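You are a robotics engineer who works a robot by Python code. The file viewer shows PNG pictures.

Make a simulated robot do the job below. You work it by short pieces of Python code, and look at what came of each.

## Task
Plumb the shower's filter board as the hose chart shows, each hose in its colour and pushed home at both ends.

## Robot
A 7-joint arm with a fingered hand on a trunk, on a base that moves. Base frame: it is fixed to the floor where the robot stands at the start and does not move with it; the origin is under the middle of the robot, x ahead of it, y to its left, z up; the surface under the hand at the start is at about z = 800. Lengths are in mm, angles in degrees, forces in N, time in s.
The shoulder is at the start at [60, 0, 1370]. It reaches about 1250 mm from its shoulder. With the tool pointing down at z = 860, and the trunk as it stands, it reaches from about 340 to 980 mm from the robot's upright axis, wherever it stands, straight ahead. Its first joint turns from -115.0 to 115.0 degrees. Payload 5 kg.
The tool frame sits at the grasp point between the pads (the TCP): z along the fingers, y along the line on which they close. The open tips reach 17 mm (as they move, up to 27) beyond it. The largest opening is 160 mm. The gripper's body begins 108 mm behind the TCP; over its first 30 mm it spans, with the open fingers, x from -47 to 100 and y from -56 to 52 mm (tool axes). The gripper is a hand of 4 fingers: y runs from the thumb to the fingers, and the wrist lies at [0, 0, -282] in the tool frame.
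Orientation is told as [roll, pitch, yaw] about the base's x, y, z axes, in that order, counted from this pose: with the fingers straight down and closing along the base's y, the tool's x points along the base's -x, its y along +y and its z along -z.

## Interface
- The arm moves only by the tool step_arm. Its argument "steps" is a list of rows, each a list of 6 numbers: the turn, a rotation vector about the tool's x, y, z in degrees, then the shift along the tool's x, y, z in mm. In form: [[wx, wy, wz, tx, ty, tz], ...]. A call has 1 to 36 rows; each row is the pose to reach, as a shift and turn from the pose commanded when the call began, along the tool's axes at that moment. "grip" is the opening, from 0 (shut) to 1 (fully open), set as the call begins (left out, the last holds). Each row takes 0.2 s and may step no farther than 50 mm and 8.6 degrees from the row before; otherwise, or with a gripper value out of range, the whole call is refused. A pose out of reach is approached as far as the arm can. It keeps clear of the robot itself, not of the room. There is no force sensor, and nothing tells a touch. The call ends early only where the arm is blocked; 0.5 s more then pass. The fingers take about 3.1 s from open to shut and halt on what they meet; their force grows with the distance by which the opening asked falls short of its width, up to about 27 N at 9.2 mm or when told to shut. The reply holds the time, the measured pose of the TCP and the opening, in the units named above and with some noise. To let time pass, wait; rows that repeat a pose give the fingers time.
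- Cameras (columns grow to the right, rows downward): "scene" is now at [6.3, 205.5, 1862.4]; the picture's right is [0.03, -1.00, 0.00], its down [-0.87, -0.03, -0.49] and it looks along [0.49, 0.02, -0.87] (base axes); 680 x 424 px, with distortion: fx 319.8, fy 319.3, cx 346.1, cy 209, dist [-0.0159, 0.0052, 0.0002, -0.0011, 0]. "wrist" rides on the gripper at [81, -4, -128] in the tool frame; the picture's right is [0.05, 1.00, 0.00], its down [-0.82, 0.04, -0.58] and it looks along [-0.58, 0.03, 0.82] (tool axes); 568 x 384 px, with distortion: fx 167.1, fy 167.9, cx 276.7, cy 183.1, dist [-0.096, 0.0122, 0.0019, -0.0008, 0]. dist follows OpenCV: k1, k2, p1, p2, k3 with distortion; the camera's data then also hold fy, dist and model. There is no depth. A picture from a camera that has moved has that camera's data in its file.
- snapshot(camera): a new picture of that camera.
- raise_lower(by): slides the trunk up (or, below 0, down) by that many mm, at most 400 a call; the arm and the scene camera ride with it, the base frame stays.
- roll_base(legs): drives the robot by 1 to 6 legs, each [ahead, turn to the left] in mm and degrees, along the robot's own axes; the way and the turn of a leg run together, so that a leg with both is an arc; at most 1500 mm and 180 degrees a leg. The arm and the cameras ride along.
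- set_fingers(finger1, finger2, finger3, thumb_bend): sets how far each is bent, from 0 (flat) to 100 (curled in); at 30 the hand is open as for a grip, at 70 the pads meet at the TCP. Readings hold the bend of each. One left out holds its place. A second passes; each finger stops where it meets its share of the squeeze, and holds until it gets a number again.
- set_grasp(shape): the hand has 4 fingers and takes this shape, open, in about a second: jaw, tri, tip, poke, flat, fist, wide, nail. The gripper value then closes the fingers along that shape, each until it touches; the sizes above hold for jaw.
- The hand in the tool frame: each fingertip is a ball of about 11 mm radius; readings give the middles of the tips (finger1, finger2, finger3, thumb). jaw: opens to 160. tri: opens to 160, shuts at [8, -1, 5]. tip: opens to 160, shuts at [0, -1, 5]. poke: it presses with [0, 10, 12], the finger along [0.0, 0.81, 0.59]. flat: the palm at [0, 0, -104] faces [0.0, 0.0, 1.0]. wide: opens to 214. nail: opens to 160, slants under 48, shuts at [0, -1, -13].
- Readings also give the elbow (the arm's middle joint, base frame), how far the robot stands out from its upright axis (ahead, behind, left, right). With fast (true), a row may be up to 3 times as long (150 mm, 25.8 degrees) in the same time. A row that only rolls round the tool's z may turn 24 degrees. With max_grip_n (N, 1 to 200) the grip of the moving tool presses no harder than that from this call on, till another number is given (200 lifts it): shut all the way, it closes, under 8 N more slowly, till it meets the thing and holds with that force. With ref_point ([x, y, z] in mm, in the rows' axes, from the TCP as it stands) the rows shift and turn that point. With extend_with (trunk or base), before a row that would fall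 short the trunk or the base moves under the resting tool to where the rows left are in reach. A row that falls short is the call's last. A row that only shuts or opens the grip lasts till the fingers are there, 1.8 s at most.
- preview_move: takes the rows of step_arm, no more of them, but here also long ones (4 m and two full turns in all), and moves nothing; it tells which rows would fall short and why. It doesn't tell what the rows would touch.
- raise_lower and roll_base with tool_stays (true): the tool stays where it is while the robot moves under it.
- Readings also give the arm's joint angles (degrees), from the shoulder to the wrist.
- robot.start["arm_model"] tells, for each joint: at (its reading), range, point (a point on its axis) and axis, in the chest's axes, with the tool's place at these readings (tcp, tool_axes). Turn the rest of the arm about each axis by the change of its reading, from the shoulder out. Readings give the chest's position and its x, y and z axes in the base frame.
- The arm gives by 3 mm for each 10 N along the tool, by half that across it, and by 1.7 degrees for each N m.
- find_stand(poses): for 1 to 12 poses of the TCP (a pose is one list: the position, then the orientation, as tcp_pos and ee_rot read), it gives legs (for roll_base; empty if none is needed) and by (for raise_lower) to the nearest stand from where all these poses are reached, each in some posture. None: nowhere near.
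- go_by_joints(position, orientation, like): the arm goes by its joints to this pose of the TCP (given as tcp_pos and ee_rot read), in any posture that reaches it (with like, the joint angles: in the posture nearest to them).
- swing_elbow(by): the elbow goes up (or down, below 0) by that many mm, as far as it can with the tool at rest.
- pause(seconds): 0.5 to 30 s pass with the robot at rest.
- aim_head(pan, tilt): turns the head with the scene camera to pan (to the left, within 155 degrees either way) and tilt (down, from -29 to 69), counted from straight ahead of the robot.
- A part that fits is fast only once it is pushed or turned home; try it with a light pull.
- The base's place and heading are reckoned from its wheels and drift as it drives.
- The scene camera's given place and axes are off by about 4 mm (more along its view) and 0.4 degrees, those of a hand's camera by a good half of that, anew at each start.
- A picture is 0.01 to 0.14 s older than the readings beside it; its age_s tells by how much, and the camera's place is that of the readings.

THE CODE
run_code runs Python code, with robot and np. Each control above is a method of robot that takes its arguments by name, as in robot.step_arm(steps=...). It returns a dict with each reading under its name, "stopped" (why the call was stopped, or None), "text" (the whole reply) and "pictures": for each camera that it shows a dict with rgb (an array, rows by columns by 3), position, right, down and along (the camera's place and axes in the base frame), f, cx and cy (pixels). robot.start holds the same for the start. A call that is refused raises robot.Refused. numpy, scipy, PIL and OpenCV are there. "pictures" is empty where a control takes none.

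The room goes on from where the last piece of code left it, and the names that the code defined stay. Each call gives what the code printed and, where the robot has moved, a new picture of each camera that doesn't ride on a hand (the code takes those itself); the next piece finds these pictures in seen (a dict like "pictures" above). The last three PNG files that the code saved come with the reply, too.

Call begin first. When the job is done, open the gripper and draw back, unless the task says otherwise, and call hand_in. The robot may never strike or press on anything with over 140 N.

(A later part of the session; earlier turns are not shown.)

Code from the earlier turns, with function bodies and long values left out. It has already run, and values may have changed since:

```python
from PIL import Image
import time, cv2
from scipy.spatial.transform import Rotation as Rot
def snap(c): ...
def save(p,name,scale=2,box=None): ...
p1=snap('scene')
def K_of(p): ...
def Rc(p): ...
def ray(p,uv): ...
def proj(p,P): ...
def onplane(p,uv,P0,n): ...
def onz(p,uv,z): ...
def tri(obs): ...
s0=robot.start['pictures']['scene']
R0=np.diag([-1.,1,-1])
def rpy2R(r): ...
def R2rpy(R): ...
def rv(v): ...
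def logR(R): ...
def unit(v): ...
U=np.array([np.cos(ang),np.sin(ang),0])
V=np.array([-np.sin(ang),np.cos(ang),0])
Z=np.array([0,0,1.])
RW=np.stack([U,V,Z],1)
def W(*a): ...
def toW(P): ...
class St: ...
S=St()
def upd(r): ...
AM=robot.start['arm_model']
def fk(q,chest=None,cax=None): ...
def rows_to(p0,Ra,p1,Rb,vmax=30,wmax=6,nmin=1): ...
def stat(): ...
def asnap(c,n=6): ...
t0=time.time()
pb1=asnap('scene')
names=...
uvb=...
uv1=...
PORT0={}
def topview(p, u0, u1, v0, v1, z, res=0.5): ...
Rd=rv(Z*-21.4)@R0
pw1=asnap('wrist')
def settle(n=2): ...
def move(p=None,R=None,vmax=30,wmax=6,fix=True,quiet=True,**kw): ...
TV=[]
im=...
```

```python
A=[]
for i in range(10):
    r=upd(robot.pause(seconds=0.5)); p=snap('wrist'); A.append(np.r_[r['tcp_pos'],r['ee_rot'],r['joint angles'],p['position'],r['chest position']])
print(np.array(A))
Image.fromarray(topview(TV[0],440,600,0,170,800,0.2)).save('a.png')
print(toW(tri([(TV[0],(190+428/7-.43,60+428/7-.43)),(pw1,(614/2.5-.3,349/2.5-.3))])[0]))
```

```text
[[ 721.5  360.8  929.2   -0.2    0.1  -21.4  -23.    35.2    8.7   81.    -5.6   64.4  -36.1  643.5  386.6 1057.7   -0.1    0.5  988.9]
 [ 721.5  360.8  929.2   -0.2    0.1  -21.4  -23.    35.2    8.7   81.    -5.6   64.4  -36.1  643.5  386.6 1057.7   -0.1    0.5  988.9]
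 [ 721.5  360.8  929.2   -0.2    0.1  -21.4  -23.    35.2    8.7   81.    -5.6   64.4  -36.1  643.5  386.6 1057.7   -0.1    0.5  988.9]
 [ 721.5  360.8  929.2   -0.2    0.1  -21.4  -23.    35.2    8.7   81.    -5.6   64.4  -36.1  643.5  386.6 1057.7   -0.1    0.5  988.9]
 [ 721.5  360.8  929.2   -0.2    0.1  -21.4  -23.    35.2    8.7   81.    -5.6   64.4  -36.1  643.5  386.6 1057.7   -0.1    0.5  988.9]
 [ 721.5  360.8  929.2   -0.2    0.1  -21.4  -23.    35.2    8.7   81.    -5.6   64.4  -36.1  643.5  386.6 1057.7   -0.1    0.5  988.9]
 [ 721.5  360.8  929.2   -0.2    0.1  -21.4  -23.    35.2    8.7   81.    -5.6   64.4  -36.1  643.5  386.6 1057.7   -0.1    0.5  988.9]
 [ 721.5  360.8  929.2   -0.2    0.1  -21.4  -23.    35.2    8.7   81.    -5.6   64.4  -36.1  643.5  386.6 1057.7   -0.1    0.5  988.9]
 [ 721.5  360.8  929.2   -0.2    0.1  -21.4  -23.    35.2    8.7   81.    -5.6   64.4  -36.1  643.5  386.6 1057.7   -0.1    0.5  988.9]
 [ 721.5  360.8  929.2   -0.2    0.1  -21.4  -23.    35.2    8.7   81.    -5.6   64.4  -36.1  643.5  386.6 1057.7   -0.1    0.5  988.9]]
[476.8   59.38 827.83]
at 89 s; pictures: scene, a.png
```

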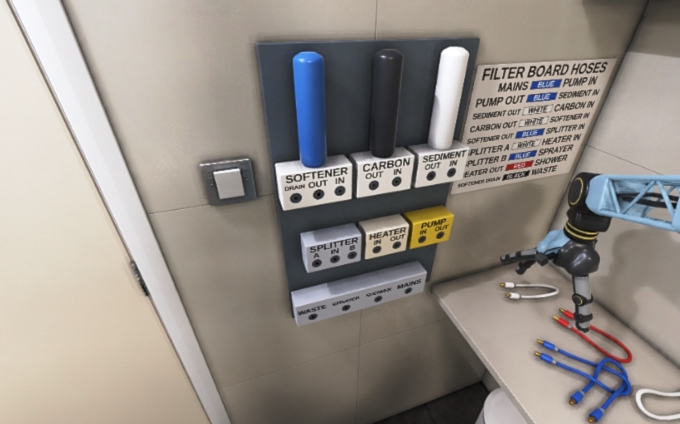

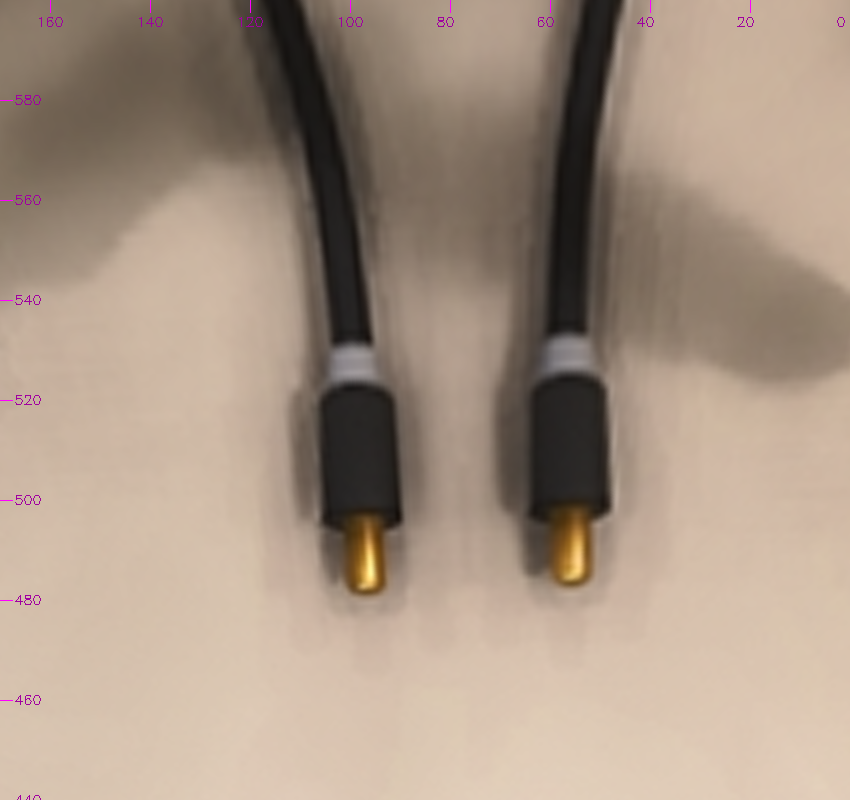

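```python
from scipy.optimize import least_squares
QR=np.array(AM['range'])
def ik(p,R,q0,chest=None,wq=0.02):
    if chest is None: chest=np.array(S.r['chest position'])
    cax=np.array(S.r['chest axes']).T
    def f(q):
        a,b,_,_=fk(q,chest,cax)
        return np.r_[a-p,5*logR(b.T@R),wq*(q-q0)*np.array([1,1,3,1,1,1,1])]
    s=least_squares(f,np.clip(q0,QR[:,0]+1,QR[:,1]-1),bounds=(QR[:,0],QR[:,1]))
    a,b,pts,_=fk(s.x,chest,cax)
    return s.x,np.linalg.norm(s.fun[:6]),toW(pts[3]),toW(pts[5])
def Rins(th,roll=0,a=None):
    # plug axis a = cos(th) z + sin(th) x ; roll=0: hand on the right, fingers below; roll=90: hand above
    a=V if a is None else a
    t=np.radians(th); side=rv(-a*roll)@unit(np.cross(a,Z))   # direction in which the wrist is offset
    z=np.cos(t)*a-np.sin(t)*side; x=np.sin(t)*a+np.cos(t)*side
    return np.stack([x,np.cross(z,x),z],1)
print(toW(Rins(40).T),toW(Rins(40,90).T))
for roll in [0,45,90,180,-90]:
  for n in ['SOF_DRAIN','SED_IN','WASTE','MAINS']:
    best=[]
    for q5,q7 in [(0,0),(-90,90),(90,-90),(-90,-90),(90,90),(0,150),(0,-150)]:
        q,e,el,wr=ik(PORT0[n]-25*V,Rins(45,roll),np.array([-30,20,0,100,q5,60,q7.__float__()]))
        if e<1 and not any(np.abs(q-b[0]).max()<40 for b in best): best.append((q,el,wr))
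    for b in best: print(roll,n,b[0].round(),b[1].round(),b[2].round())
```

```text
[[ 0.77  0.64  0.  ]
 [ 0.    0.   -1.  ]
 [-0.64  0.77  0.  ]] [[ 0.    0.64  0.77]
 [ 1.   -0.   -0.  ]
 [-0.    0.77 -0.64]]
0 SOF_DRAIN [-53.  11.   4. 117. 111.  64.  47.] [  90.  157. 1470.] [ 168.  537. 1219.]
0 SOF_DRAIN [ -52.   11.    4.  117.  -69.  -64. -134.] [  91.  156. 1470.] [ 169.  537. 1218.]
0 SED_IN [-25.  28.   4.  93.  91.  85.  59.] [ 240.  220. 1411.] [ 507.  543. 1215.]
0 SED_IN [ -24.   28.    5.   93.  -90.  -84. -121.] [ 244.  217. 1411.] [ 507.  543. 1215.]
0 WASTE [-49.  44.   7. 122. 119.  79.  10.] [ 176.  383. 1316.] [180. 537. 880.]
0 WASTE [   4.  104.   85.  122. -164.    6. -120.] [505. 208. 868.] [180. 537. 879.]
0 WASTE [ -48.   45.    8.  122.  -61.  -78. -171.] [ 183.  381. 1315.] [180. 537. 879.]
0 MAINS [-27.  50.   6. 105.  95.  83.  25.] [ 322.  333. 1277.] [440. 540. 880.]
0 MAINS [ -25.   50.    9.  105.  -86.  -81. -156.] [ 335.  324. 1275.] [441. 540. 880.]
45 SOF_DRAIN [-59.   3.   3. 108.  68.  38.  58.] [  65.   94. 1485.] [ 110.  537. 1359.]
45 SOF_DRAIN [ -59.    3.    4.  108. -112.  -38. -122.] [  65.   94. 1485.] [ 110.  537. 1359.]
45 SED_IN [-30.  18.   2.  88.  64.  66.  48.] [ 178.  179. 1449.] [ 448.  543. 1356.]
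45 SED_IN [ -29.   19.    3.   88. -117.  -66. -132.] [ 180.  178. 1449.] [ 449.  543. 1356.]
45 WASTE [-60.  28.   1. 125. 120.  42.  -8.] [  94.  290. 1411.] [ 122.  537. 1020.]
45 WASTE [-53.  28.   9. 125. -59. -39. 169.] [ 120.  287. 1409.] [ 122.  537. 1020.]
45 WASTE [  -7.   56.   72.  125. -164.   14. -112.] [ 409.  259. 1253.] [ 122.  537. 1020.]
45 WASTE [-101.   38.  -49.  125.  -58.  -65. -172.] [ -96.  317. 1364.] [ 122.  537. 1020.]
45 MAINS [-34.  34.   3. 111.  89.  52.   5.] [ 233.  285. 1377.] [ 382.  540. 1021.]
45 MAINS [ -12.   38.   32.  111. -102.  -37. -172.] [ 328.  226. 1357.] [ 382.  540. 1021.]
90 SOF_DRAIN [-75.   2.   4. 101. -13.  32. 108.] [  46.   86. 1486.] [ -31.  537. 1418.]
90 SOF_DRAIN [-51.   3.  29. 101. 164. -33. -70.] [  55.   87. 1486.] [ -31.  537. 1418.]
90 SOF_DRAIN [  27.  -18.   90.  101. -150.  -35. -106.] [ -93.   81. 1464.] [ -31.  537. 1418.]
90 SED_IN [-42.   9.   1.  94.  29.  39.  48.] [ 109.  130. 1475.] [ 308.  543. 1414.]
90 SED_IN [ -42.    9.    1.   94. -151.  -39. -132.] [ 109.  130. 1475.] [ 308.  543. 1414.]
90 WASTE [-72.  22.   6. 124.  36. -13.  59.] [  39.  249. 1436.] [ -19.  537. 1079.]
90 WASTE [ -71.   22.    7.  124. -143.   13. -122.] [  41.  249. 1436.] [ -19.  537. 1079.]
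90 MAINS [-54.  24.  -6. 120. 115.  17. -39.] [ 123.  257. 1426.] [ 241.  540. 1079.]
90 MAINS [-44.  24.   6. 120. -60. -14. 133.] [ 154.  246. 1426.] [ 241.  540. 1079.]
90 MAINS [ -16.   30.   40.  120. -164.    6. -130.] [ 257.  213. 1406.] [ 241.  540. 1079.]
180 SOF_DRAIN [ -94.   17.    4.  108. -100.   78.  127.] [ -29.  192. 1453.] [-230.  537. 1219.]
180 SOF_DRAIN [-96.  17.   2. 108.  80. -78. -53.] [ -33.  190. 1453.] [-230.  537. 1218.]
180 SOF_DRAIN [-67. 110. 142. 108. 130. 115.  26.] [ 45. 503. 847.] [-230.  537. 1218.]
180 SED_IN [-62.  11.   1. 118.  52. -53. -38.] [  71.  160. 1471.] [ 108.  543. 1215.]
180 SED_IN [ -59.   11.    4.  118. -128.   53.  141.] [  75.  159. 1471.] [ 108.  543. 1215.]
180 SED_IN [-27. 110. 139. 118. 164. 104.  35.] [354. 400. 849.] [ 108.  543. 1215.]
180 SED_IN [ 69. -18. 123. 118.  52. -41. -26.] [ -38.  176. 1456.] [ 108.  543. 1215.]
180 WASTE [-98.  47.  -1. 114.  74. -84. -18.] [-133.  366. 1301.] [-218.  537.  879.]
180 WASTE [ -93.   47.    5.  114. -108.   87.  161.] [-109.  379. 1300.] [-218.  537.  880.]
180 WASTE [-46. 131. 109. 114. 129. 115.  56.] [168. 392. 670.] [-218.  537.  879.]
180 MAINS [-72.  44.  -3. 124.  48. -80.  -8.] [  33.  398. 1320.] [ 42. 540. 880.]
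180 MAINS [ -66.   44.    5.  124. -134.   84.  169.] [  70.  398. 1320.] [ 42. 540. 880.]
180 MAINS [-101.   51.  -36.  124. -127.   62. -172.] [-143.  383. 1274.] [ 42. 540. 880.]
180 MAINS [-10. 104.  85. 124. 164. 111.  86.] [445. 312. 864.] [ 42. 540. 880.]
-90 SOF_DRAIN [-100.   31.  -26.  125. -164.  106.   98.] [ -80.  277. 1399.] [ -31.  537. 1019.]
-90 SOF_DRAIN [ -78.   28.    0.  125.    7. -108.  -95.] [  11.  291. 1409.] [ -31.  537. 1019.]
-90 SOF_DRAIN [-34.  42.  55. 125. 164. 106.  54.] [ 227.  331. 1344.] [ -31.  537. 1019.]
-90 SED_IN [ -43.   32.   -1.  117.  -18. -106.  -76.] [ 185.  297. 1388.] [ 308.  543. 1016.]
-90 SED_IN [ -90.   53.  -63.  117. -164.  107.  145.] [ -55.  419. 1274.] [ 307.  543. 1016.]
-90 SED_IN [-39.  32.   5. 117. 159. 105. 101.] [ 204.  287. 1387.] [ 308.  543. 1016.]
-90 WASTE [ -36.   85.   45.  113.  -54. -115. -143.] [ 303.  458. 1003.] [-19. 537. 680.]
-90 WASTE [-111.   79.  -37.  113. -126.  115.  129.] [-259.  407. 1054.] [-19. 537. 680.]
-90 WASTE [-35.  85.  45. 113. 126. 115.  37.] [ 303.  458. 1003.] [-19. 537. 680.]
-90 MAINS [ -93.   89.  -50.  109.   52. -115.  -29.] [-117.  492.  970.] [241. 540. 681.]
-90 MAINS [ -93.   89.  -50.  109. -127.  115.  151.] [-117.  492.  970.] [241. 540. 681.]
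-90 MAINS [ -22.   75.   30.  109.  -52. -115. -116.] [ 396.  377. 1085.] [241. 540. 681.]
-90 MAINS [-22.  75.  30. 109. 127. 115.  64.] [ 396.  377. 1085.] [241. 540. 681.]
at 89 s; pictures: none, as the robot has not moved
```

```python
LOG=[]
def sync():
    S.cp=S.p.copy(); S.cR=S.R.copy()
def dev():
    return S.p-S.cp, logR(S.R@S.cR.T)
def send(poses,**kw):
    rows=[list(np.r_[logR(S.cR.T@R),S.cR.T@(p-S.cp)]) for p,R in poses]
    r=upd(robot.step_arm(steps=rows,**kw))
    S.cp,S.cR=poses[-1][0].copy(),poses[-1][1].copy()
    d,a=dev()
    if r.get('stopped') or np.linalg.norm(d)>12 or np.linalg.norm(a)>5:
        print('OFF',toW(d),toW(a),[l for l in r['text'].split('\n') if ':' not in l[:32] or 'short' in l or 'block' in l]); sync(); return False
    return True
def interp(p0,Ra,p1,Rb,f): return p0+(p1-p0)*f, Ra@rv(logR(Ra.T@Rb)*f)
def path(way,vmax=30,wmax=6,hold=2,**kw):
    poses=[];p0,Ra=S.cp,S.cR
    for k,(p,R) in enumerate(way):
        p=p0 if p is None else np.array(p,float); R=Ra if R is None else R
        w,d,n=rows_to(p0,Ra,p,R,vmax,wmax)
        fr=[(i+1)/n for i in range(n)]
        if n>2 and k==0: fr=[0.35/n]+fr
        if n>2 and k==len(way)-1: fr=fr[:-1]+[1-0.3/n,1]
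        poses+=[interp(p0,Ra,p,R,f) for f in fr]; p0,Ra=p,R
    poses+=[poses[-1]]*hold
    while poses:
        m=0
        for pp,RR in poses[:36]:
            if np.linalg.norm(logR(S.cR.T@RR))>170: break
            m+=1
        if not send(poses[:m],**kw): return False
        poses=poses[m:]
    LOG.append((S.cp.copy(),S.cR.copy(),S.p.copy(),S.R.copy(),S.q.copy(),np.array(S.r['chest position'])))
    return True
def move(p=None,R=None,quiet=True,**kw):
    ok=path([(p,R)],**kw)
    if not quiet: stat()
    return ok
def stat():
    d,a=dev()
    print('t',S.r['clock'],'cmdW',toW(S.cp),'dev',toW(d),toW(a),'q',S.q.round(),'elbW',toW(S.r['elbow']).round(),'chest',S.r['chest position'][2],'open',S.open)
def goj(p,R,like):
    r=upd(robot.go_by_joints(position=list(map(float,p)),orientation=list(map(float,R2rpy(R))),like=list(map(float,like))))
    S.cp=np.array(p,float);S.cR=R.copy()
    d,a=dev()
    if np.linalg.norm(d)>5 or np.linalg.norm(a)>3: print('goj off',d,a); sync()
    return r
def trunk(by,**kw):
    r=upd(robot.raise_lower(by=by,**kw))
    if not kw.get('tool_stays'): S.cp=S.cp+Z*by
    return r
def asnap(c,n=4):
    ps=[snap(c) for i in range(n)]
    p=dict(ps[-1]); p['rgb']=np.mean([q['rgb'].astype(np.float32) for q in ps],0).round().astype(np.uint8)
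    p['tcp']=S.p.copy();p['R']=S.R.copy();p['cp']=S.cp.copy();p['cR']=S.cR.copy();p['cam']=c;p['q']=S.q.copy()
    p['chest']=np.array(S.r['chest position']);p['tips']=S.tips.copy();p['head']=S.r['head pan, tilt']
    return p
sync()
move(W(420,380,1150),Rd,quiet=False)
q,e,el,wr=ik(W(220,480,1150),Rins(20),np.array([-35,20,4,105,100,70,50.]));print(q,e,el,wr)
r=goj(W(220,480,1150),Rins(20),q);stat()
move(W(150,640,1130),Rins(20),quiet=False)
CV=[asnap('wrist')]
save(CV[0],'a.png',2.5)
```

```text
t 92.1 cmdW [ 420.  380. 1150.] dev [-1.11  0.37  0.8 ] [ 0.1 -0.1 -0.3] q [-15.   1.   8. 102.  -0.  78. -45.] elbW [  90.   56. 1489.] chest 988.9 open 160.0
[-13.57  -3.79   1.48 146.4  103.27  80.18  36.26] 0.004747525806890239 [  63.32   29.01 1489.91] [ 316.31  215.17 1150.07]
t 96.5 cmdW [ 220.  480. 1150.] dev [ 0.75  0.9  -0.1 ] [0.09 0.03 0.  ] q [-11.  -4.   4. 146. 103.  80.  36.] elbW [  62.   29. 1490.] chest 988.9 open 160.0
t 98.7 cmdW [ 150.  640. 1130.] dev [-1.83 -1.3  -2.  ] [ 0.13 -0.06  0.1 ] q [-24.   7.  17. 138. 126.  66.  26.] elbW [ 115.  102. 1481.] chest 988.9 open 160.0
at 99 s; pictures: scene, a.png
```

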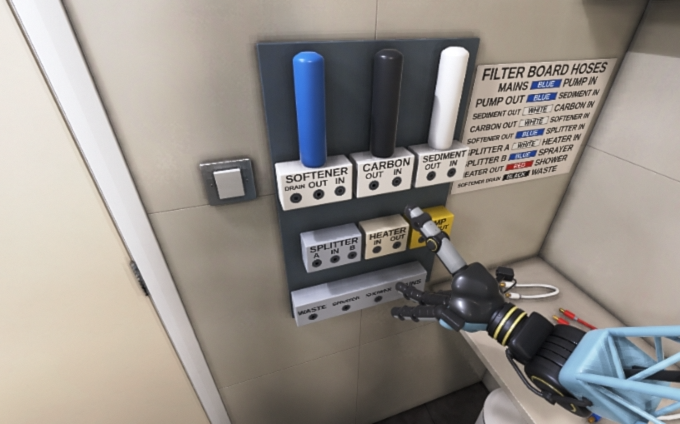

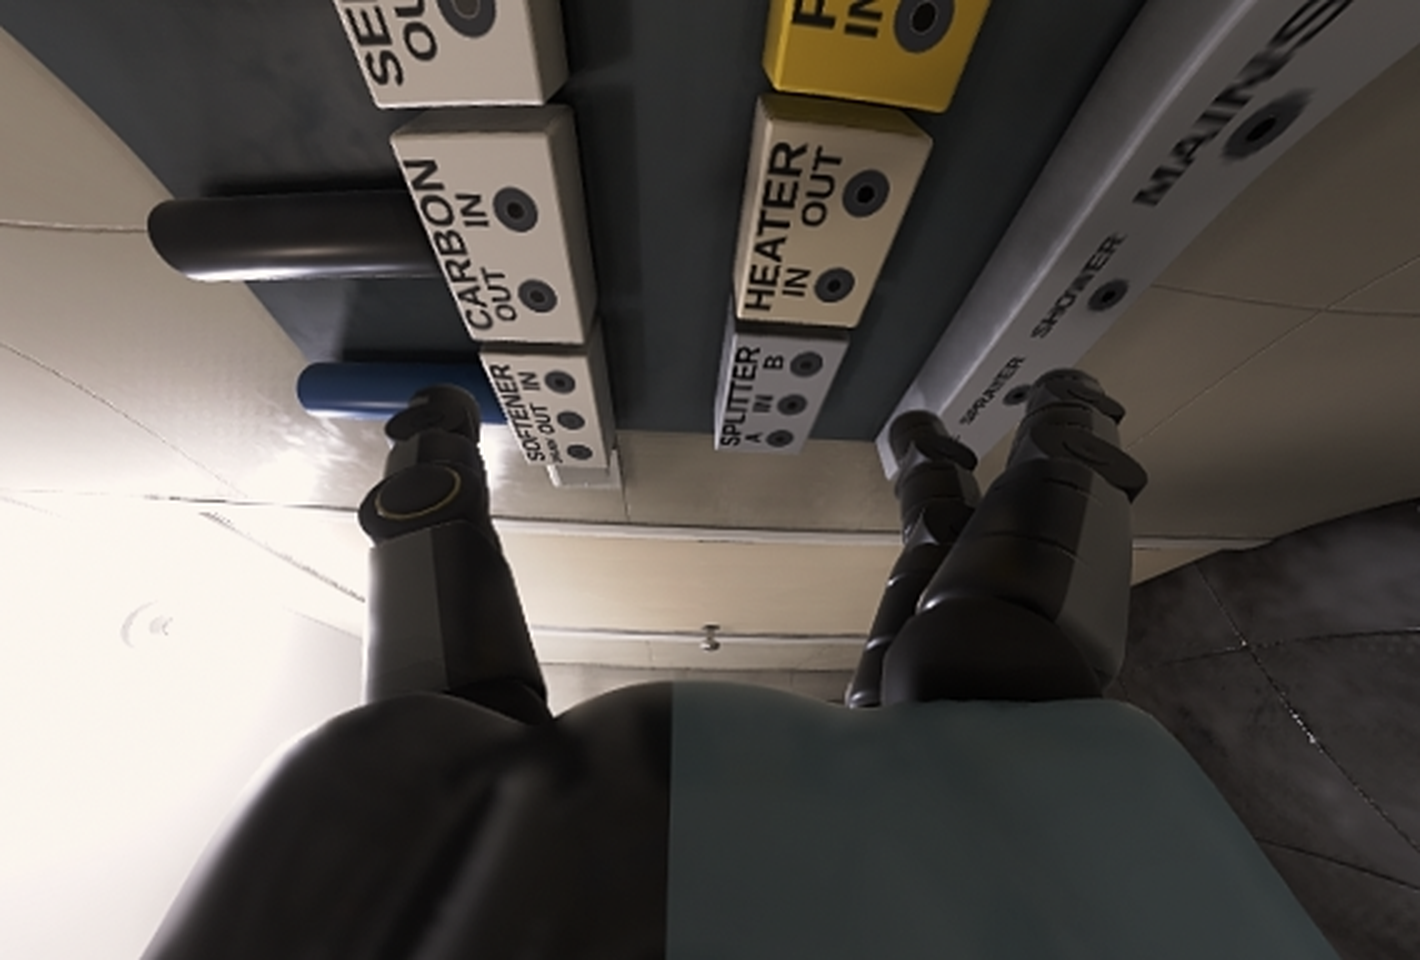

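```python
def handpts():
    P=[(t,12) for t in S.tips]
    for x in (-35,35):
        for y in (-42,42):
            for z in (-112,-160): P.append(((x,y,z),16))
    for y in (-15,15):
        for z in (-118,-140): P.append(((90,y,z),12))
    P+= [((0,0,-220),50),((0,0,-282),60)]
    return np.array([p for p,_ in P],float),np.array([r for _,r in P],float)
def clear(p,R):
    P,r=handpts(); Q=toW(P@R.T+p)
    return (Q[:,1]+r).max(),(Q[:,2]-r).min()
views=[(250,690,1130,10,0),(120,700,1130,10,0),(0,700,1130,10,0),(-60,690,1218,30,0),(150,690,1218,40,0),(270,690,1218,40,0),(270,690,1050,40,0),(100,690,1050,40,0),(-40,690,1050,40,0),
(-40,690,920,30,0),(120,690,920,30,0),(200,680,930,20,20),(150,680,960,30,60),(30,690,960,30,90),(50,690,1120,30,90),(230,690,1120,30,90),(140,620,1050,20,90),(140,640,1050,0,45)]
for u,v,z,th,ro in views:
    p=W(u,v,z);R=Rins(th,ro); q,e,el,wr=ik(p,R,S.q)
    c=clear(p,R)
    if c[0]>735 or e>1: print('skip',u,v,z,c,e); continue
    ok=move(p,R,quiet=False,hold=4)
    if not ok: break
    CV.append(asnap('wrist',3))
im=np.vstack([np.hstack([CV[i]['rgb'][:300,80:500] for i in range(j,j+4)]) for j in (1,5,9,13)])
save(im,'a.png',1)
```

```text
t 100.9 cmdW [ 250.  690. 1130.] dev [1.04 0.83 0.  ] [ 0.02 -0.1   0.2 ] q [-25.  12.  12. 130. 131.  61.  25.] elbW [ 152.  134. 1469.] chest 988.7 open 160.0
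t 103.2 cmdW [ 120.  700. 1130.] dev [-0.01  0.47 -1.5 ] [ 0.02 -0.1   0.2 ] q [-28.   9.  26. 136. 150.  56.  13.] elbW [ 117.  120. 1477.] chest 988.8 open 160.0
skip 0 700 1130 (np.float64(718.6850360340152), np.float64(992.8)) 5.646600416972453
t 105.9 cmdW [ -60.  690. 1218.] dev [-0.67 -1.04 -0.5 ] [-0. -0.  0.] q [-33.   1.  33. 130. 135.  51.  32.] elbW [  63.   71. 1489.] chest 988.8 open 160.0
t 108.6 cmdW [ 150.  690. 1218.] dev [ 0.63 -0.29 -1.2 ] [-0.22 -0.05 -0.3 ] q [-18.  12.  21. 117. 100.  71.  49.] elbW [ 158.  127. 1470.] chest 988.8 open 160.0
t 110.9 cmdW [ 270.  690. 1218.] dev [-0.8   0.53 -0.9 ] [-0.22 -0.05 -0.3 ] q [-13.  19.  18. 107.  92.  77.  54.] elbW [ 216.  145. 1448.] chest 988.8 open 160.0
t 113.4 cmdW [ 270.  690. 1050.] dev [-0.5   0.87 -0.7 ] [-0.15 -0.13  0.2 ] q [-14.  32.  17. 113.  93.  77.  36.] elbW [ 292.  207. 1392.] chest 989.1 open 160.0
t 115.9 cmdW [ 100.  690. 1050.] dev [-0.27  0.49 -0.1 ] [-0.08 -0.06 -0.  ] q [-22.  26.  23. 127. 108.  70.  24.] elbW [ 224.  208. 1421.] chest 988.6 open 160.0
t 118.2 cmdW [ -40.  690. 1050.] dev [-0.4   0.14 -0.9 ] [-0.08 -0.06 -0.  ] q [-26.  25.  36. 133. 125.  63.  13.] elbW [ 198.  213. 1429.] chest 989.0 open 160.0
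t 120.5 cmdW [-40. 690. 920.] dev [-0.17  0.66 -1.4 ] [ 0.27 -0.07  0.3 ] q [-27.  44.  40. 137. 141.  68. -17.] elbW [ 285.  315. 1326.] chest 989.3 open 160.0
t 123.0 cmdW [120. 690. 920.] dev [-0.03  0.37 -0.4 ] [-0.  -0.  -0.3] q [-12.  43.  35. 131. 119.  65.  -2.] elbW [ 349.  249. 1332.] chest 989.3 open 160.0
t 125.3 cmdW [200. 680. 930.] dev [-0.33 -0.07 -0.3 ] [ 0.09 -0.24  0.03] q [-12.  35.  30. 134. 126.  61. -17.] elbW [ 308.  212. 1379.] chest 989.3 open 160.0
t 127.9 cmdW [150. 680. 960.] dev [-0.79  0.99 -1.4 ] [ 0.02  0.16 -0.06] q [-23.  18.  27. 134. 129.  37. -36.] elbW [ 176.  166. 1457.] chest 989.3 open 160.0
skip 30 690 960 (np.float64(708.0523702053556), np.float64(929.1826353460883)) 7.194581112619386
t 130.6 cmdW [  50.  690. 1120.] dev [-0.48  0.36  0.  ] [-0.1   0.1   0.07] q [-22.  -3.  46. 128. 157.   6. -65.] elbW [  36.   43. 1489.] chest 988.9 open 160.0
t 133.3 cmdW [ 230.  690. 1120.] dev [ 0.01  1.61 -0.4 ] [-0.    0.1   0.17] q [-26.   2.  21. 123.  98.  19. -20.] elbW [  81.   71. 1489.] chest 988.9 open 160.0
t 135.6 cmdW [ 140.  620. 1050.] dev [ 1.51  0.62 -0.5 ] [-0.2  -0.1   0.22] q [-29.  -1.  25. 144. 155.  35. -74.] elbW [  59.   55. 1489.] chest 988.9 open 160.0
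skip 140 640 1050 (np.float64(658.6999999999999), np.float64(928.1863168817291)) 5.4594577021924655
Traceback (most recent call last):
  File "code13", line 23, in <module>
    im=np.vstack([np.hstack([CV[i]['rgb'][:300,80:500] for i in range(j,j+4)]) for j in (1,5,9,13)])
                             ~~^^^
IndexError: list index out of range
at 136 s; pictures: scene
```

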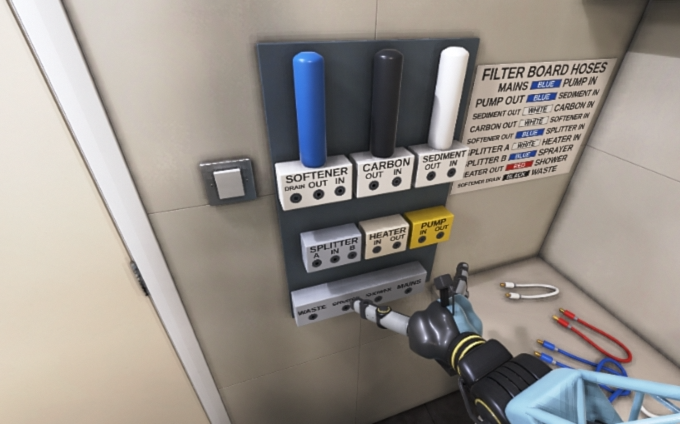

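```python
from scipy import ndimage as ndi
def patch(p,C,e1,e2,half,res,gray=True):
    g=np.arange(-half,half+res/2,res); A,B=np.meshgrid(g,g)
    P=C+A[...,None]*e1+B[...,None]*e2
    uv=proj(p,P.reshape(-1,3)).reshape(len(g),len(g),2).astype(np.float32)
    src=p['rgb'].astype(np.float32)
    im=cv2.remap(src,uv[...,0],uv[...,1],cv2.INTER_CUBIC)
    return im,g,uv
def findport(p,C,search=9,rad=11.0):
    c=(C-p['position'])@Rc(p)
    if c[2]<30 or np.hypot(c[0],c[1])/c[2]>1.35: return None
    im,g,uv=patch(p,C,U,-Z,30,0.25)
    H,Wd=p['rgb'].shape[:2]
    u0=proj(p,C)
    if not(15<u0[0]<Wd-15 and 15<u0[1]<H-15): return None
    G=im[...,:2].mean(2)
    A,B=np.meshgrid(g,g);r=np.hypot(A,B)
    k=((r>rad+0.5)&(r<rad+3)).astype(np.float32);k/=k.sum(); k2=((r<rad-0.5)&(r>rad-4)).astype(np.float32);k2/=k2.sum()
    L=np.log(np.clip(G,1,None)+10)
    sc=cv2.filter2D(L,-1,k-k2); sc[r>search]=-9
    i,j=np.unravel_index(sc.argmax(),sc.shape); cx,cy=g[j],g[i]
    if sc.max()<0.2: return None
    Gs=ndi.gaussian_filter(G,1)
    for it in range(2):
        th=np.linspace(0,2*np.pi,48,endpoint=False); rr=np.arange(rad-3.5,rad+3.5,0.1)
        X=cx+np.cos(th)[:,None]*rr;Y=cy+np.sin(th)[:,None]*rr
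        pr=ndi.map_coordinates(Gs,[(Y+30)/0.25,(X+30)/0.25],order=1)
        gr=np.clip(np.gradient(pr,axis=1),0,None)**3
        re=(gr*rr).sum(1)/(gr.sum(1)+1e-9)
        M=np.c_[np.ones(48),np.cos(th),np.sin(th),np.cos(2*th),np.sin(2*th)]
        s=np.linalg.lstsq(M,re,rcond=None)[0]; res=re-M@s
        cx+=s[1];cy+=s[2]
    X=C+cx*U-cy*Z
    return dict(uv=proj(p,X),X=X,rad=s[0],ell=np.hypot(s[3],s[4]),rms=res.std(),sc=sc.max(),im=im,c=(cx,cy),dist=np.linalg.norm(c))
PORT={n:W(toW(X)[0],762,toW(X)[2]) for n,X in PORT0.items()}
OBS=[];tiles=[]
for i,p in enumerate(CV):
    for n in names:
        f=findport(p,PORT[n])
        if f and f['rms']<0.35 and f['ell']<0.7 and abs(f['rad']-11)<1.2 and f['dist']<400:
            OBS.append((i,n,f['uv'],f))
            t=np.clip(f['im'],0,255).astype(np.uint8).copy(); cv2.circle(t,(int((f['c'][0]+30)*4),int((f['c'][1]+30)*4)),int(f['rad']*4),(255,0,0),1)
            tiles.append(cv2.resize(t,(120,120),interpolation=cv2.INTER_AREA))
print(len(OBS),[sum(o[0]==i for o in OBS) for i in range(len(CV))],{n:sum(o[1]==n for o in OBS) for n in names})
print(np.median([o[3]['rad'] for o in OBS]))
def grid(tiles,nc):
    tiles=list(tiles)
    while len(tiles)%nc: tiles.append(np.zeros_like(tiles[0]))
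    return np.vstack([np.hstack(tiles[i:i+nc]) for i in range(0,len(tiles),nc)])
Image.fromarray(grid(tiles,14)).save('a.png')
for p in CV[:3]: print((p['position']-p['tcp'])@p['R'], (p['R'].T@Rc(p)).T.round(4).tolist())
```

```text
97 [11, 12, 10, 2, 4, 5, 8, 5, 3, 2, 5, 7, 7, 4, 4, 8] {'SOF_DRAIN': 3, 'SOF_OUT': 4, 'SOF_IN': 4, 'CAR_OUT': 4, 'CAR_IN': 6, 'SED_OUT': 3, 'SED_IN': 2, 'SPL_A': 8, 'SPL_IN': 8, 'SPL_B': 9, 'HEA_IN': 12, 'HEA_OUT': 8, 'PUMP_IN': 6, 'PUMP_OUT': 4, 'WASTE': 4, 'SPRAYER': 4, 'SHOWER': 4, 'MAINS': 4}
11.466215388657925
[  81.44   -7.18 -128.07] [[0.0502, 0.9987, -0.0036], [-0.8166, 0.039, -0.5759], [-0.575, 0.0319, 0.8175]]
[  79.63   -3.56 -130.32] [[0.0525, 0.9986, 0.0], [-0.8145, 0.0428, -0.5786], [-0.5778, 0.0304, 0.8156]]
[  81.07   -5.36 -130.34] [[0.0501, 0.9987, -0.0009], [-0.8174, 0.0405, -0.5746], [-0.5738, 0.0295, 0.8184]]
at 136 s; pictures: a.png
```

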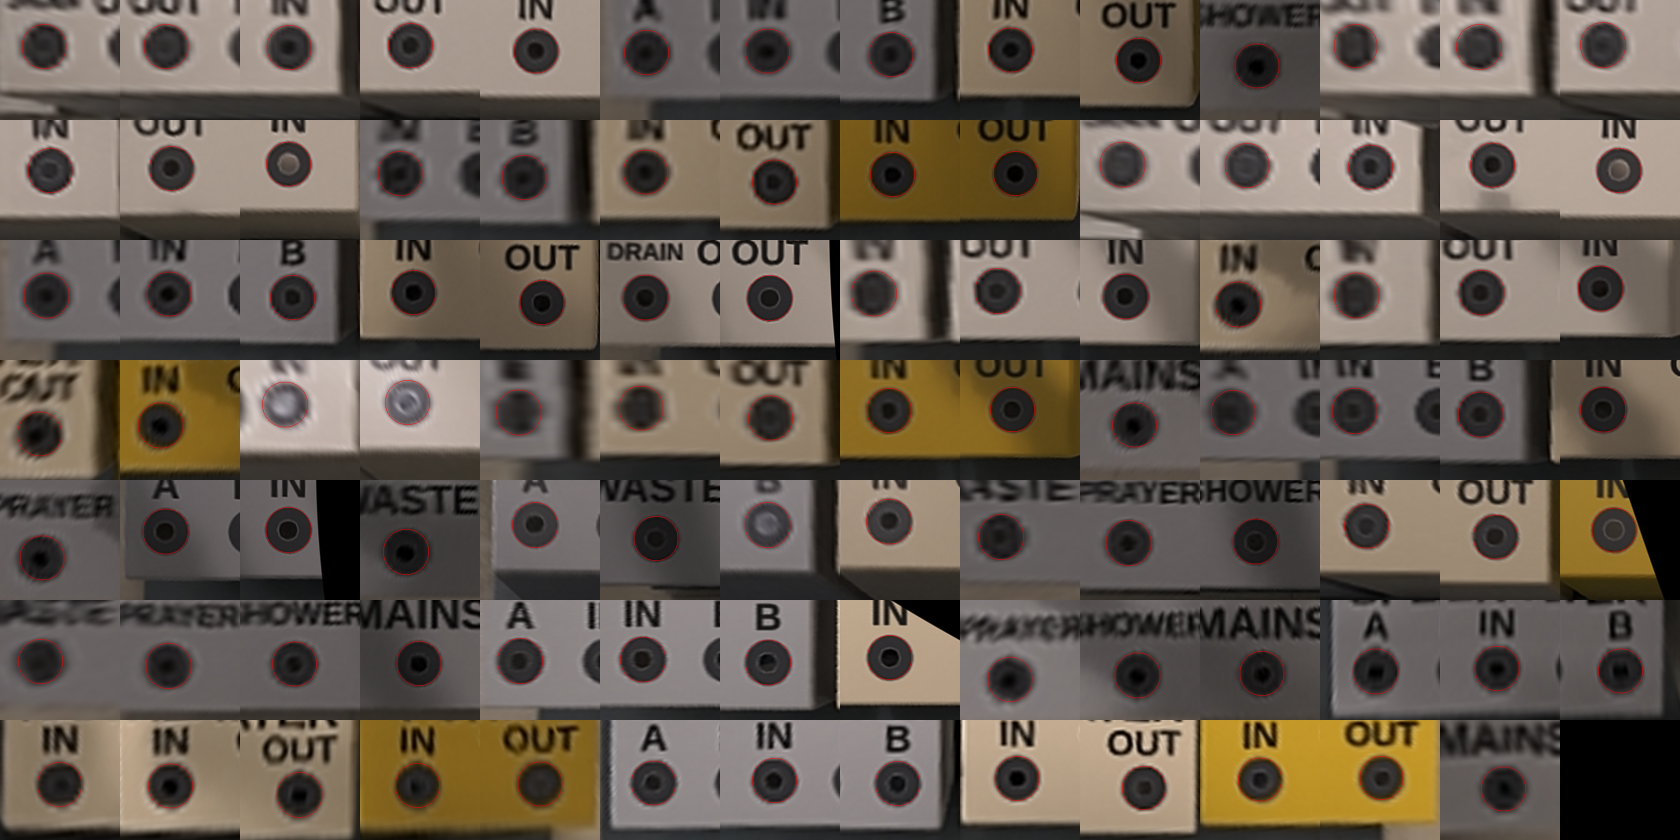

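```python
tm=np.mean([(p['position']-p['cp'])@p['cR'] for p in CV],0)
Rm=Rot.from_matrix([p['cR'].T@Rc(p) for p in CV]).mean().as_matrix()
print(tm,Rm.T.round(4))
for p in CV:
    Rt=Rc(p)@Rm.T; pt=p['position']-Rt@tm
    print('cam-cmd',toW(p['position']-(p['cp']+p['cR']@tm)),toW(logR(Rt@p['cR'].T)),' read-cmd',toW(p['tcp']-p['cp']),toW(logR(p['R']@p['cR'].T)))
def withpose(p,pos,R):
    q=dict(p);q['position']=pos;q['right'],q['down'],q['along']=R.T;return q
def solve(src,free=False,sp=0.6,sa=0.15):
    def pose(p):
        if src=='cmd': return p['cp'],p['cR']
        if src=='read': return p['tcp'],p['R']
        Rt=Rc(p)@Rm.T; return p['position']-Rt@tm,Rt
    ps=[pose(p) for p in CV]
    def unpack(x):
        return tm+x[:3],Rm@rv(x[3:6]),{n:PORT[n]+x[6+3*i:9+3*i] for i,n in enumerate(names)},x[60:].reshape(-1,6)
    def f(x):
        t,R,P,D=unpack(x);cams=[]
        for i,(pp,RR) in enumerate(ps):
            if free: pp=pp+D[i,:3];RR=rv(D[i,3:])@RR
            cams.append(withpose(CV[i],pp+RR@t,RR@R))
        res=[(proj(cams[i],P[n])-uv)/0.12 for i,n,uv,_ in OBS]
        return np.r_[np.concatenate(res),x[:3]/3,x[3:6]/0.3,(D/np.array([sp]*3+[sa]*3)).ravel()]
    s=least_squares(f,np.zeros(60+(6*len(CV) if free else 0)),loss='soft_l1')
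    print(src,free,'rms px',0.12*np.sqrt(np.mean(s.fun[:2*len(OBS)]**2)),s.x[:6])
    return unpack(s.x)
for src in ['cmd','read','cam']: sol=solve(src)
```

```text
[  80.34   -3.74 -128.58] [[ 0.05  1.   -0.  ]
 [-0.82  0.04 -0.58]
 [-0.58  0.03  0.82]]
cam-cmd [-0.81 -0.25  1.36] [-0.05 -0.04 -0.01]  read-cmd [-1.83 -1.3  -2.  ] [ 0.13 -0.06  0.1 ]
cam-cmd [ 1.04 -0.65 -0.04] [ 0.06 -0.15  0.29]  read-cmd [1.04 0.83 0.  ] [ 0.02 -0.1   0.2 ]
cam-cmd [ 1.4  -0.77  0.26] [ 0.   -0.01  0.  ]  read-cmd [-0.01  0.47 -1.5 ] [ 0.02 -0.1   0.2 ]
cam-cmd [-0.67 -0.37 -1.54] [-0.05 -0.06 -0.  ]  read-cmd [-0.67 -1.04 -0.5 ] [-0. -0.  0.]
cam-cmd [-0.06 -0.62  0.46] [-0.3  -0.01 -0.31]  read-cmd [ 0.63 -0.29 -1.2 ] [-0.22 -0.05 -0.3 ]
cam-cmd [-0.33 -0.53 -0.74] [-0.27  0.01 -0.18]  read-cmd [-0.8   0.53 -0.9 ] [-0.22 -0.05 -0.3 ]
cam-cmd [0.75 0.54 1.46] [-0.08 -0.16  0.04]  read-cmd [-0.5   0.87 -0.7 ] [-0.15 -0.13  0.2 ]
cam-cmd [-0.49 -0.73  0.16] [-0.04 -0.11 -0.02]  read-cmd [-0.27  0.49 -0.1 ] [-0.08 -0.06 -0.  ]
cam-cmd [-1.01  0.17  0.56] [-0.09 -0.03  0.03]  read-cmd [-0.4   0.14 -0.9 ] [-0.08 -0.06 -0.  ]
cam-cmd [ 0.36  1.86 -0.24] [0.08 0.03 0.25]  read-cmd [-0.17  0.66 -1.4 ] [ 0.27 -0.07  0.3 ]
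cam-cmd [-0.05 -0.57 -0.64] [ 0.06  0.2  -0.14]  read-cmd [-0.03  0.37 -0.4 ] [-0.  -0.  -0.3]
cam-cmd [-0.18 -1.18  0.53] [ 0.2  -0.26 -0.01]  read-cmd [-0.33 -0.07 -0.3 ] [ 0.09 -0.24  0.03]
cam-cmd [-0.32 -0.3  -1.1 ] [-0.    0.12 -0.07]  read-cmd [-0.79  0.99 -1.4 ] [ 0.02  0.16 -0.06]
cam-cmd [0.57 1.12 0.34] [-0.02  0.15  0.15]  read-cmd [-0.48  0.36  0.  ] [-0.1   0.1   0.07]
cam-cmd [-0.33  0.96  0.44] [-0.    0.18  0.1 ]  read-cmd [ 0.01  1.61 -0.4 ] [-0.    0.1   0.17]
cam-cmd [ 1.13  0.32 -0.17] [-0.14 -0.11  0.24]  read-cmd [ 1.51  0.62 -0.5 ] [-0.2  -0.1   0.22]
cmd False rms px 0.369276486177068 [ 2.38  1.33 -2.11 -0.38  0.07 -0.3 ]
read False rms px 0.44777697850160464 [ 1.35  1.71 -2.83 -0.18 -0.08 -0.35]
cam False rms px 0.5155790000204208 [ 1.67  0.84 -2.6  -0.23  0.17 -0.11]
at 136 s; pictures: none, as the robot has not moved
```

```python
t_,R_,P_,D_=solve('cmd',True,0.5,0.15)
for p,d in zip(CV,D_):
    print(toW(d[:3]),toW(d[3:]),'| read',toW(p['tcp']-p['cp']),toW(logR(p['R']@p['cR'].T)))
for n in names: print(n,toW(P_[n]))
A=np.array([P_[n] for n in names]);c=A.mean(0);u_,s_,vt=np.linalg.svd(A-c);print(toW(vt[2]),(A-c)@vt[2])
```

```text
cmd True rms px 0.040990977602613526 [ 1.69  0.37 -2.09 -0.15  0.18 -0.08]
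[-0.94 -0.3  -0.01] [ 0.12 -0.01  0.01] | read [-1.83 -1.3  -2.  ] [ 0.13 -0.06  0.1 ]
[ 0.33 -0.19 -0.11] [ 0.08 -0.13  0.17] | read [1.04 0.83 0.  ] [ 0.02 -0.1   0.2 ]
[ 0.12  0.14 -0.14] [ 0.07 -0.05 -0.01] | read [-0.01  0.47 -1.5 ] [ 0.02 -0.1   0.2 ]
[ 0.04 -0.02  0.17] [ 0.02 -0.04  0.  ] | read [-0.67 -1.04 -0.5 ] [-0. -0.  0.]
[0.9  0.22 0.04] [-0.1  -0.06 -0.01] | read [ 0.63 -0.29 -1.2 ] [-0.22 -0.05 -0.3 ]
[ 0.02  0.18 -0.82] [-0.05 -0.04 -0.13] | read [-0.8   0.53 -0.9 ] [-0.22 -0.05 -0.3 ]
[-0.   -0.42  0.43] [-0.04 -0.07  0.11] | read [-0.5   0.87 -0.7 ] [-0.15 -0.13  0.2 ]
[ 0.03  0.23 -0.1 ] [0.01 0.09 0.33] | read [-0.27  0.49 -0.1 ] [-0.08 -0.06 -0.  ]
[-0.23 -0.34 -0.17] [-0.1   0.01 -0.  ] | read [-0.4   0.14 -0.9 ] [-0.08 -0.06 -0.  ]
[-0.9  -0.17  0.09] [ 0.01 -0.05  0.05] | read [-0.17  0.66 -1.4 ] [ 0.27 -0.07  0.3 ]
[ 0.16 -0.18 -0.04] [ 0.01  0.02 -0.08] | read [-0.03  0.37 -0.4 ] [-0.  -0.  -0.3]
[-0.03 -0.3   0.46] [ 0.15 -0.26 -0.03] | read [-0.33 -0.07 -0.3 ] [ 0.09 -0.24  0.03]
[-0.06  0.13  0.19] [ 0.    0.26 -0.16] | read [-0.79  0.99 -1.4 ] [ 0.02  0.16 -0.06]
[ 0.15  0.4  -0.05] [ 0.03  0.01 -0.03] | read [-0.48  0.36  0.  ] [-0.1   0.1   0.07]
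[-0.53  0.7   0.27] [ 0.08  0.1  -0.03] | read [ 0.01  1.61 -0.4 ] [-0.    0.1   0.17]
[ 0.42  0.03 -0.45] [-0.07 -0.03  0.01] | read [ 1.51  0.62 -0.5 ] [-0.2  -0.1   0.22]
SOF_DRAIN [ -29.54  753.97 1220.73]
SOF_OUT [  12.85  754.69 1220.66]
SOF_IN [  54.71  755.05 1220.69]
CAR_OUT [ 124.45  755.91 1220.47]
CAR_IN [ 174.41  756.24 1220.4 ]
SED_OUT [ 254.27  757.04 1220.27]
SED_IN [ 304.32  757.42 1220.21]
SPL_A [   1.18  755.22 1050.85]
SPL_IN [  42.12  755.65 1050.68]
SPL_B [  81.99  756.1  1050.54]
HEA_IN [ 141.99  756.61 1050.33]
HEA_OUT [ 192.17  757.05 1050.19]
PUMP_IN [ 259.22  757.56 1050.06]
PUMP_OUT [ 309.38  757.71 1050.02]
WASTE [-15.99 755.08 880.57]
SPRAYER [ 68.35 756.56 880.12]
SHOWER [156.68 757.27 879.87]
MAINS [244.24 757.8  879.73]
[ 0.01 -1.   -0.  ] [ 0.32  0.01  0.05 -0.15 -0.01 -0.06  0.03 -0.09 -0.14 -0.21 -0.15 -0.11  0.01  0.33  0.41 -0.26 -0.13  0.16]
at 136 s; pictures: none, as the robot has not moved
```

```python
TM,RM=t_.copy(),R_.copy()
A=np.array([P_[n] for n in names]);c=A.mean(0);u_,s_,vt=np.linalg.svd(A-c)
nrm=vt[2]*np.sign(vt[2]@V); print(nrm)
V=unit([nrm[0],nrm[1],0]);U=np.cross(V,Z);RW=np.stack([U,V,Z],1)
VB=np.mean(A@V)
PORT={n:P_[n]-nrm*((P_[n]-c)@nrm) for n in names}
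for n in names: print(n,toW(PORT[n]),end='; ')
print()
def wcam(p,src='cmd'):
    return withpose(p,p['cp']+p['cR']@TM,p['cR']@RM)
def wsnap(n=3): return wcam(asnap('wrist',n))
def fitcam(p,use=None,sp=3.0,sa=0.4,quiet=False,search=9):
    obs=[]
    for n in (use or names):
        f=findport(p,PORT[n],search=search,rad=11.4)
        if f and f['rms']<0.5 and f['ell']<0.8 and abs(f['rad']-11.4)<1.2: obs.append((n,f['uv']))
    if not obs: return p,None,0
    def mk(x): return withpose(p,p['position']+Rc(p)@x[:3],Rc(p)@rv(x[3:]))
    def f(x):
        q=mk(x); return np.r_[np.concatenate([(proj(q,PORT[n])-uv)/0.08 for n,uv in obs]),x[:3]/sp,x[3:]/sa]
    s=least_squares(f,np.zeros(6),loss='soft_l1')
    if not quiet: print('fitcam',len(obs),'rms',round(0.08*np.sqrt(np.mean(s.fun[:-6]**2)),3),s.x)
    return mk(s.x),s.x,len(obs)
xs=[]
for p in (pb1,p1,s0): q,x,n=fitcam(p,search=14,sp=5,sa=0.5); xs.append(x)
Rd=np.stack([-U,V,-Z],1)
move(W(300,560,1100),Rins(30,60),quiet=False)
q,e,el,wr=ik(W(450,300,1050),Rd,np.array([0,10,5,110,0,60,-60.]));print(q,e)
goj(W(450,300,1050),Rd,q);stat()
def Rpick(d,th=90,rho=0):
    # d: horizontal plug direction; plug axis = cos(th) z + sin(th) x
    d=unit(d);t=np.radians(th)
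    z=np.cos(t)*d-np.sin(t)*Z;x=np.sin(t)*d+np.cos(t)*Z
    R=np.stack([x,np.cross(z,x),z],1)
    Rr=rv(d*rho)
    if (Rr@R)[2,1]<0: Rr=rv(-d*rho)
    return Rr@R
BV=[]
for u,v,z,yaw,th in [(500,80,860,0,90),(470,80,870,0,105),(530,50,855,35,90),(530,110,855,-35,90),(540,80,850,0,90)]:
    move(W(u,v,z),rv(Z*yaw)@Rpick(-U,th),quiet=False,hold=3); BV.append(wsnap())
save(grid([p['rgb'][:250,130:430] for p in BV],3),'a.png',1.8)
```

```text
[0.36 0.93 0.  ]
SOF_DRAIN [ -22.41  754.54 1220.73]; SOF_OUT [  19.99  754.54 1220.66]; SOF_IN [  61.85  754.54 1220.69]; CAR_OUT [ 131.6   754.54 1220.47]; CAR_IN [ 181.56  754.54 1220.4 ]; SED_OUT [ 261.42  754.54 1220.27]; SED_IN [ 311.47  754.54 1220.21]; SPL_A [   8.33  755.08 1050.85]; SPL_IN [  49.27  755.08 1050.68]; SPL_B [  89.14  755.08 1050.54]; HEA_IN [ 149.14  755.08 1050.33]; HEA_OUT [ 199.33  755.08 1050.19]; PUMP_IN [ 266.38  755.08 1050.06]; PUMP_OUT [ 316.54  755.08 1050.02]; WASTE [ -8.84 755.62 880.57]; SPRAYER [ 75.51 755.62 880.12]; SHOWER [163.84 755.62 879.87]; MAINS [251.39 755.62 879.73]; 
fitcam 18 rms 0.08 [-1.59 -0.77 -4.44 -0.17  0.25 -0.18]
fitcam 18 rms 0.106 [ 0.84  0.59 -5.35 -0.07  0.16 -0.21]
fitcam 18 rms 0.091 [-2.43 -1.9  -2.9  -0.23  0.27 -0.3 ]
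t 137.8 cmdW [ 300.  560. 1100.] dev [ 0.78 -0.44 -0.4 ] [-0.11  0.01 -0.03] q [-16.   1.   7. 129.  85.  54.   1.] elbW [  94.   55. 1491.] chest 988.9 open 160.0
[ -8.47   0.44   5.93 114.64  -0.04  64.94 -54.71] 0.0013148460267050168
t 141.6 cmdW [ 450.  300. 1050.] dev [-0.32  0.5   1.  ] [0.1  0.2  0.06] q [-11.   0.   3. 115.   0.  65. -55.] elbW [  93.   48. 1487.] chest 988.9 open 160.0
t 144.7 cmdW [500.  80. 860.] dev [ 0.3  -0.56 -1.3 ] [0.1  0.2  0.16] q [  5.  10.  -9. 132.   3.  39. -85.] elbW [ 182.   54. 1472.] chest 988.9 open 160.0
t 146.4 cmdW [470.  80. 870.] dev [-0.82  1.07  0.7 ] [ 0.19  0.2  -0.19] q [  2.  -0.  -9. 144.  -6.  22. -74.] elbW [  97.   27. 1490.] chest 988.9 open 160.0
t 148.9 cmdW [530.  50. 855.] dev [-0.31  0.61  0.2 ] [ 0.11 -0.16  0.06] q [  11.   13.   -8.  129.    3.   39. -124.] elbW [ 204.   42. 1468.] chest 988.9 open 160.0
t 152.4 cmdW [530. 110. 855.] dev [ 1.13 -0.52  0.  ] [-0.22  0.03  0.26] q [ -5.  14. -16. 127.   6.  40. -50.] elbW [ 206.   79. 1465.] chest 988.9 open 160.0
t 154.7 cmdW [540.  80. 850.] dev [-0.26  0.13 -0.1 ] [-0.1   0.   -0.04] q [  4.  14. -10. 127.   4.  39. -87.] elbW [ 218.   61. 1460.] chest 988.9 open 160.0
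at 155 s; pictures: scene, a.png
```

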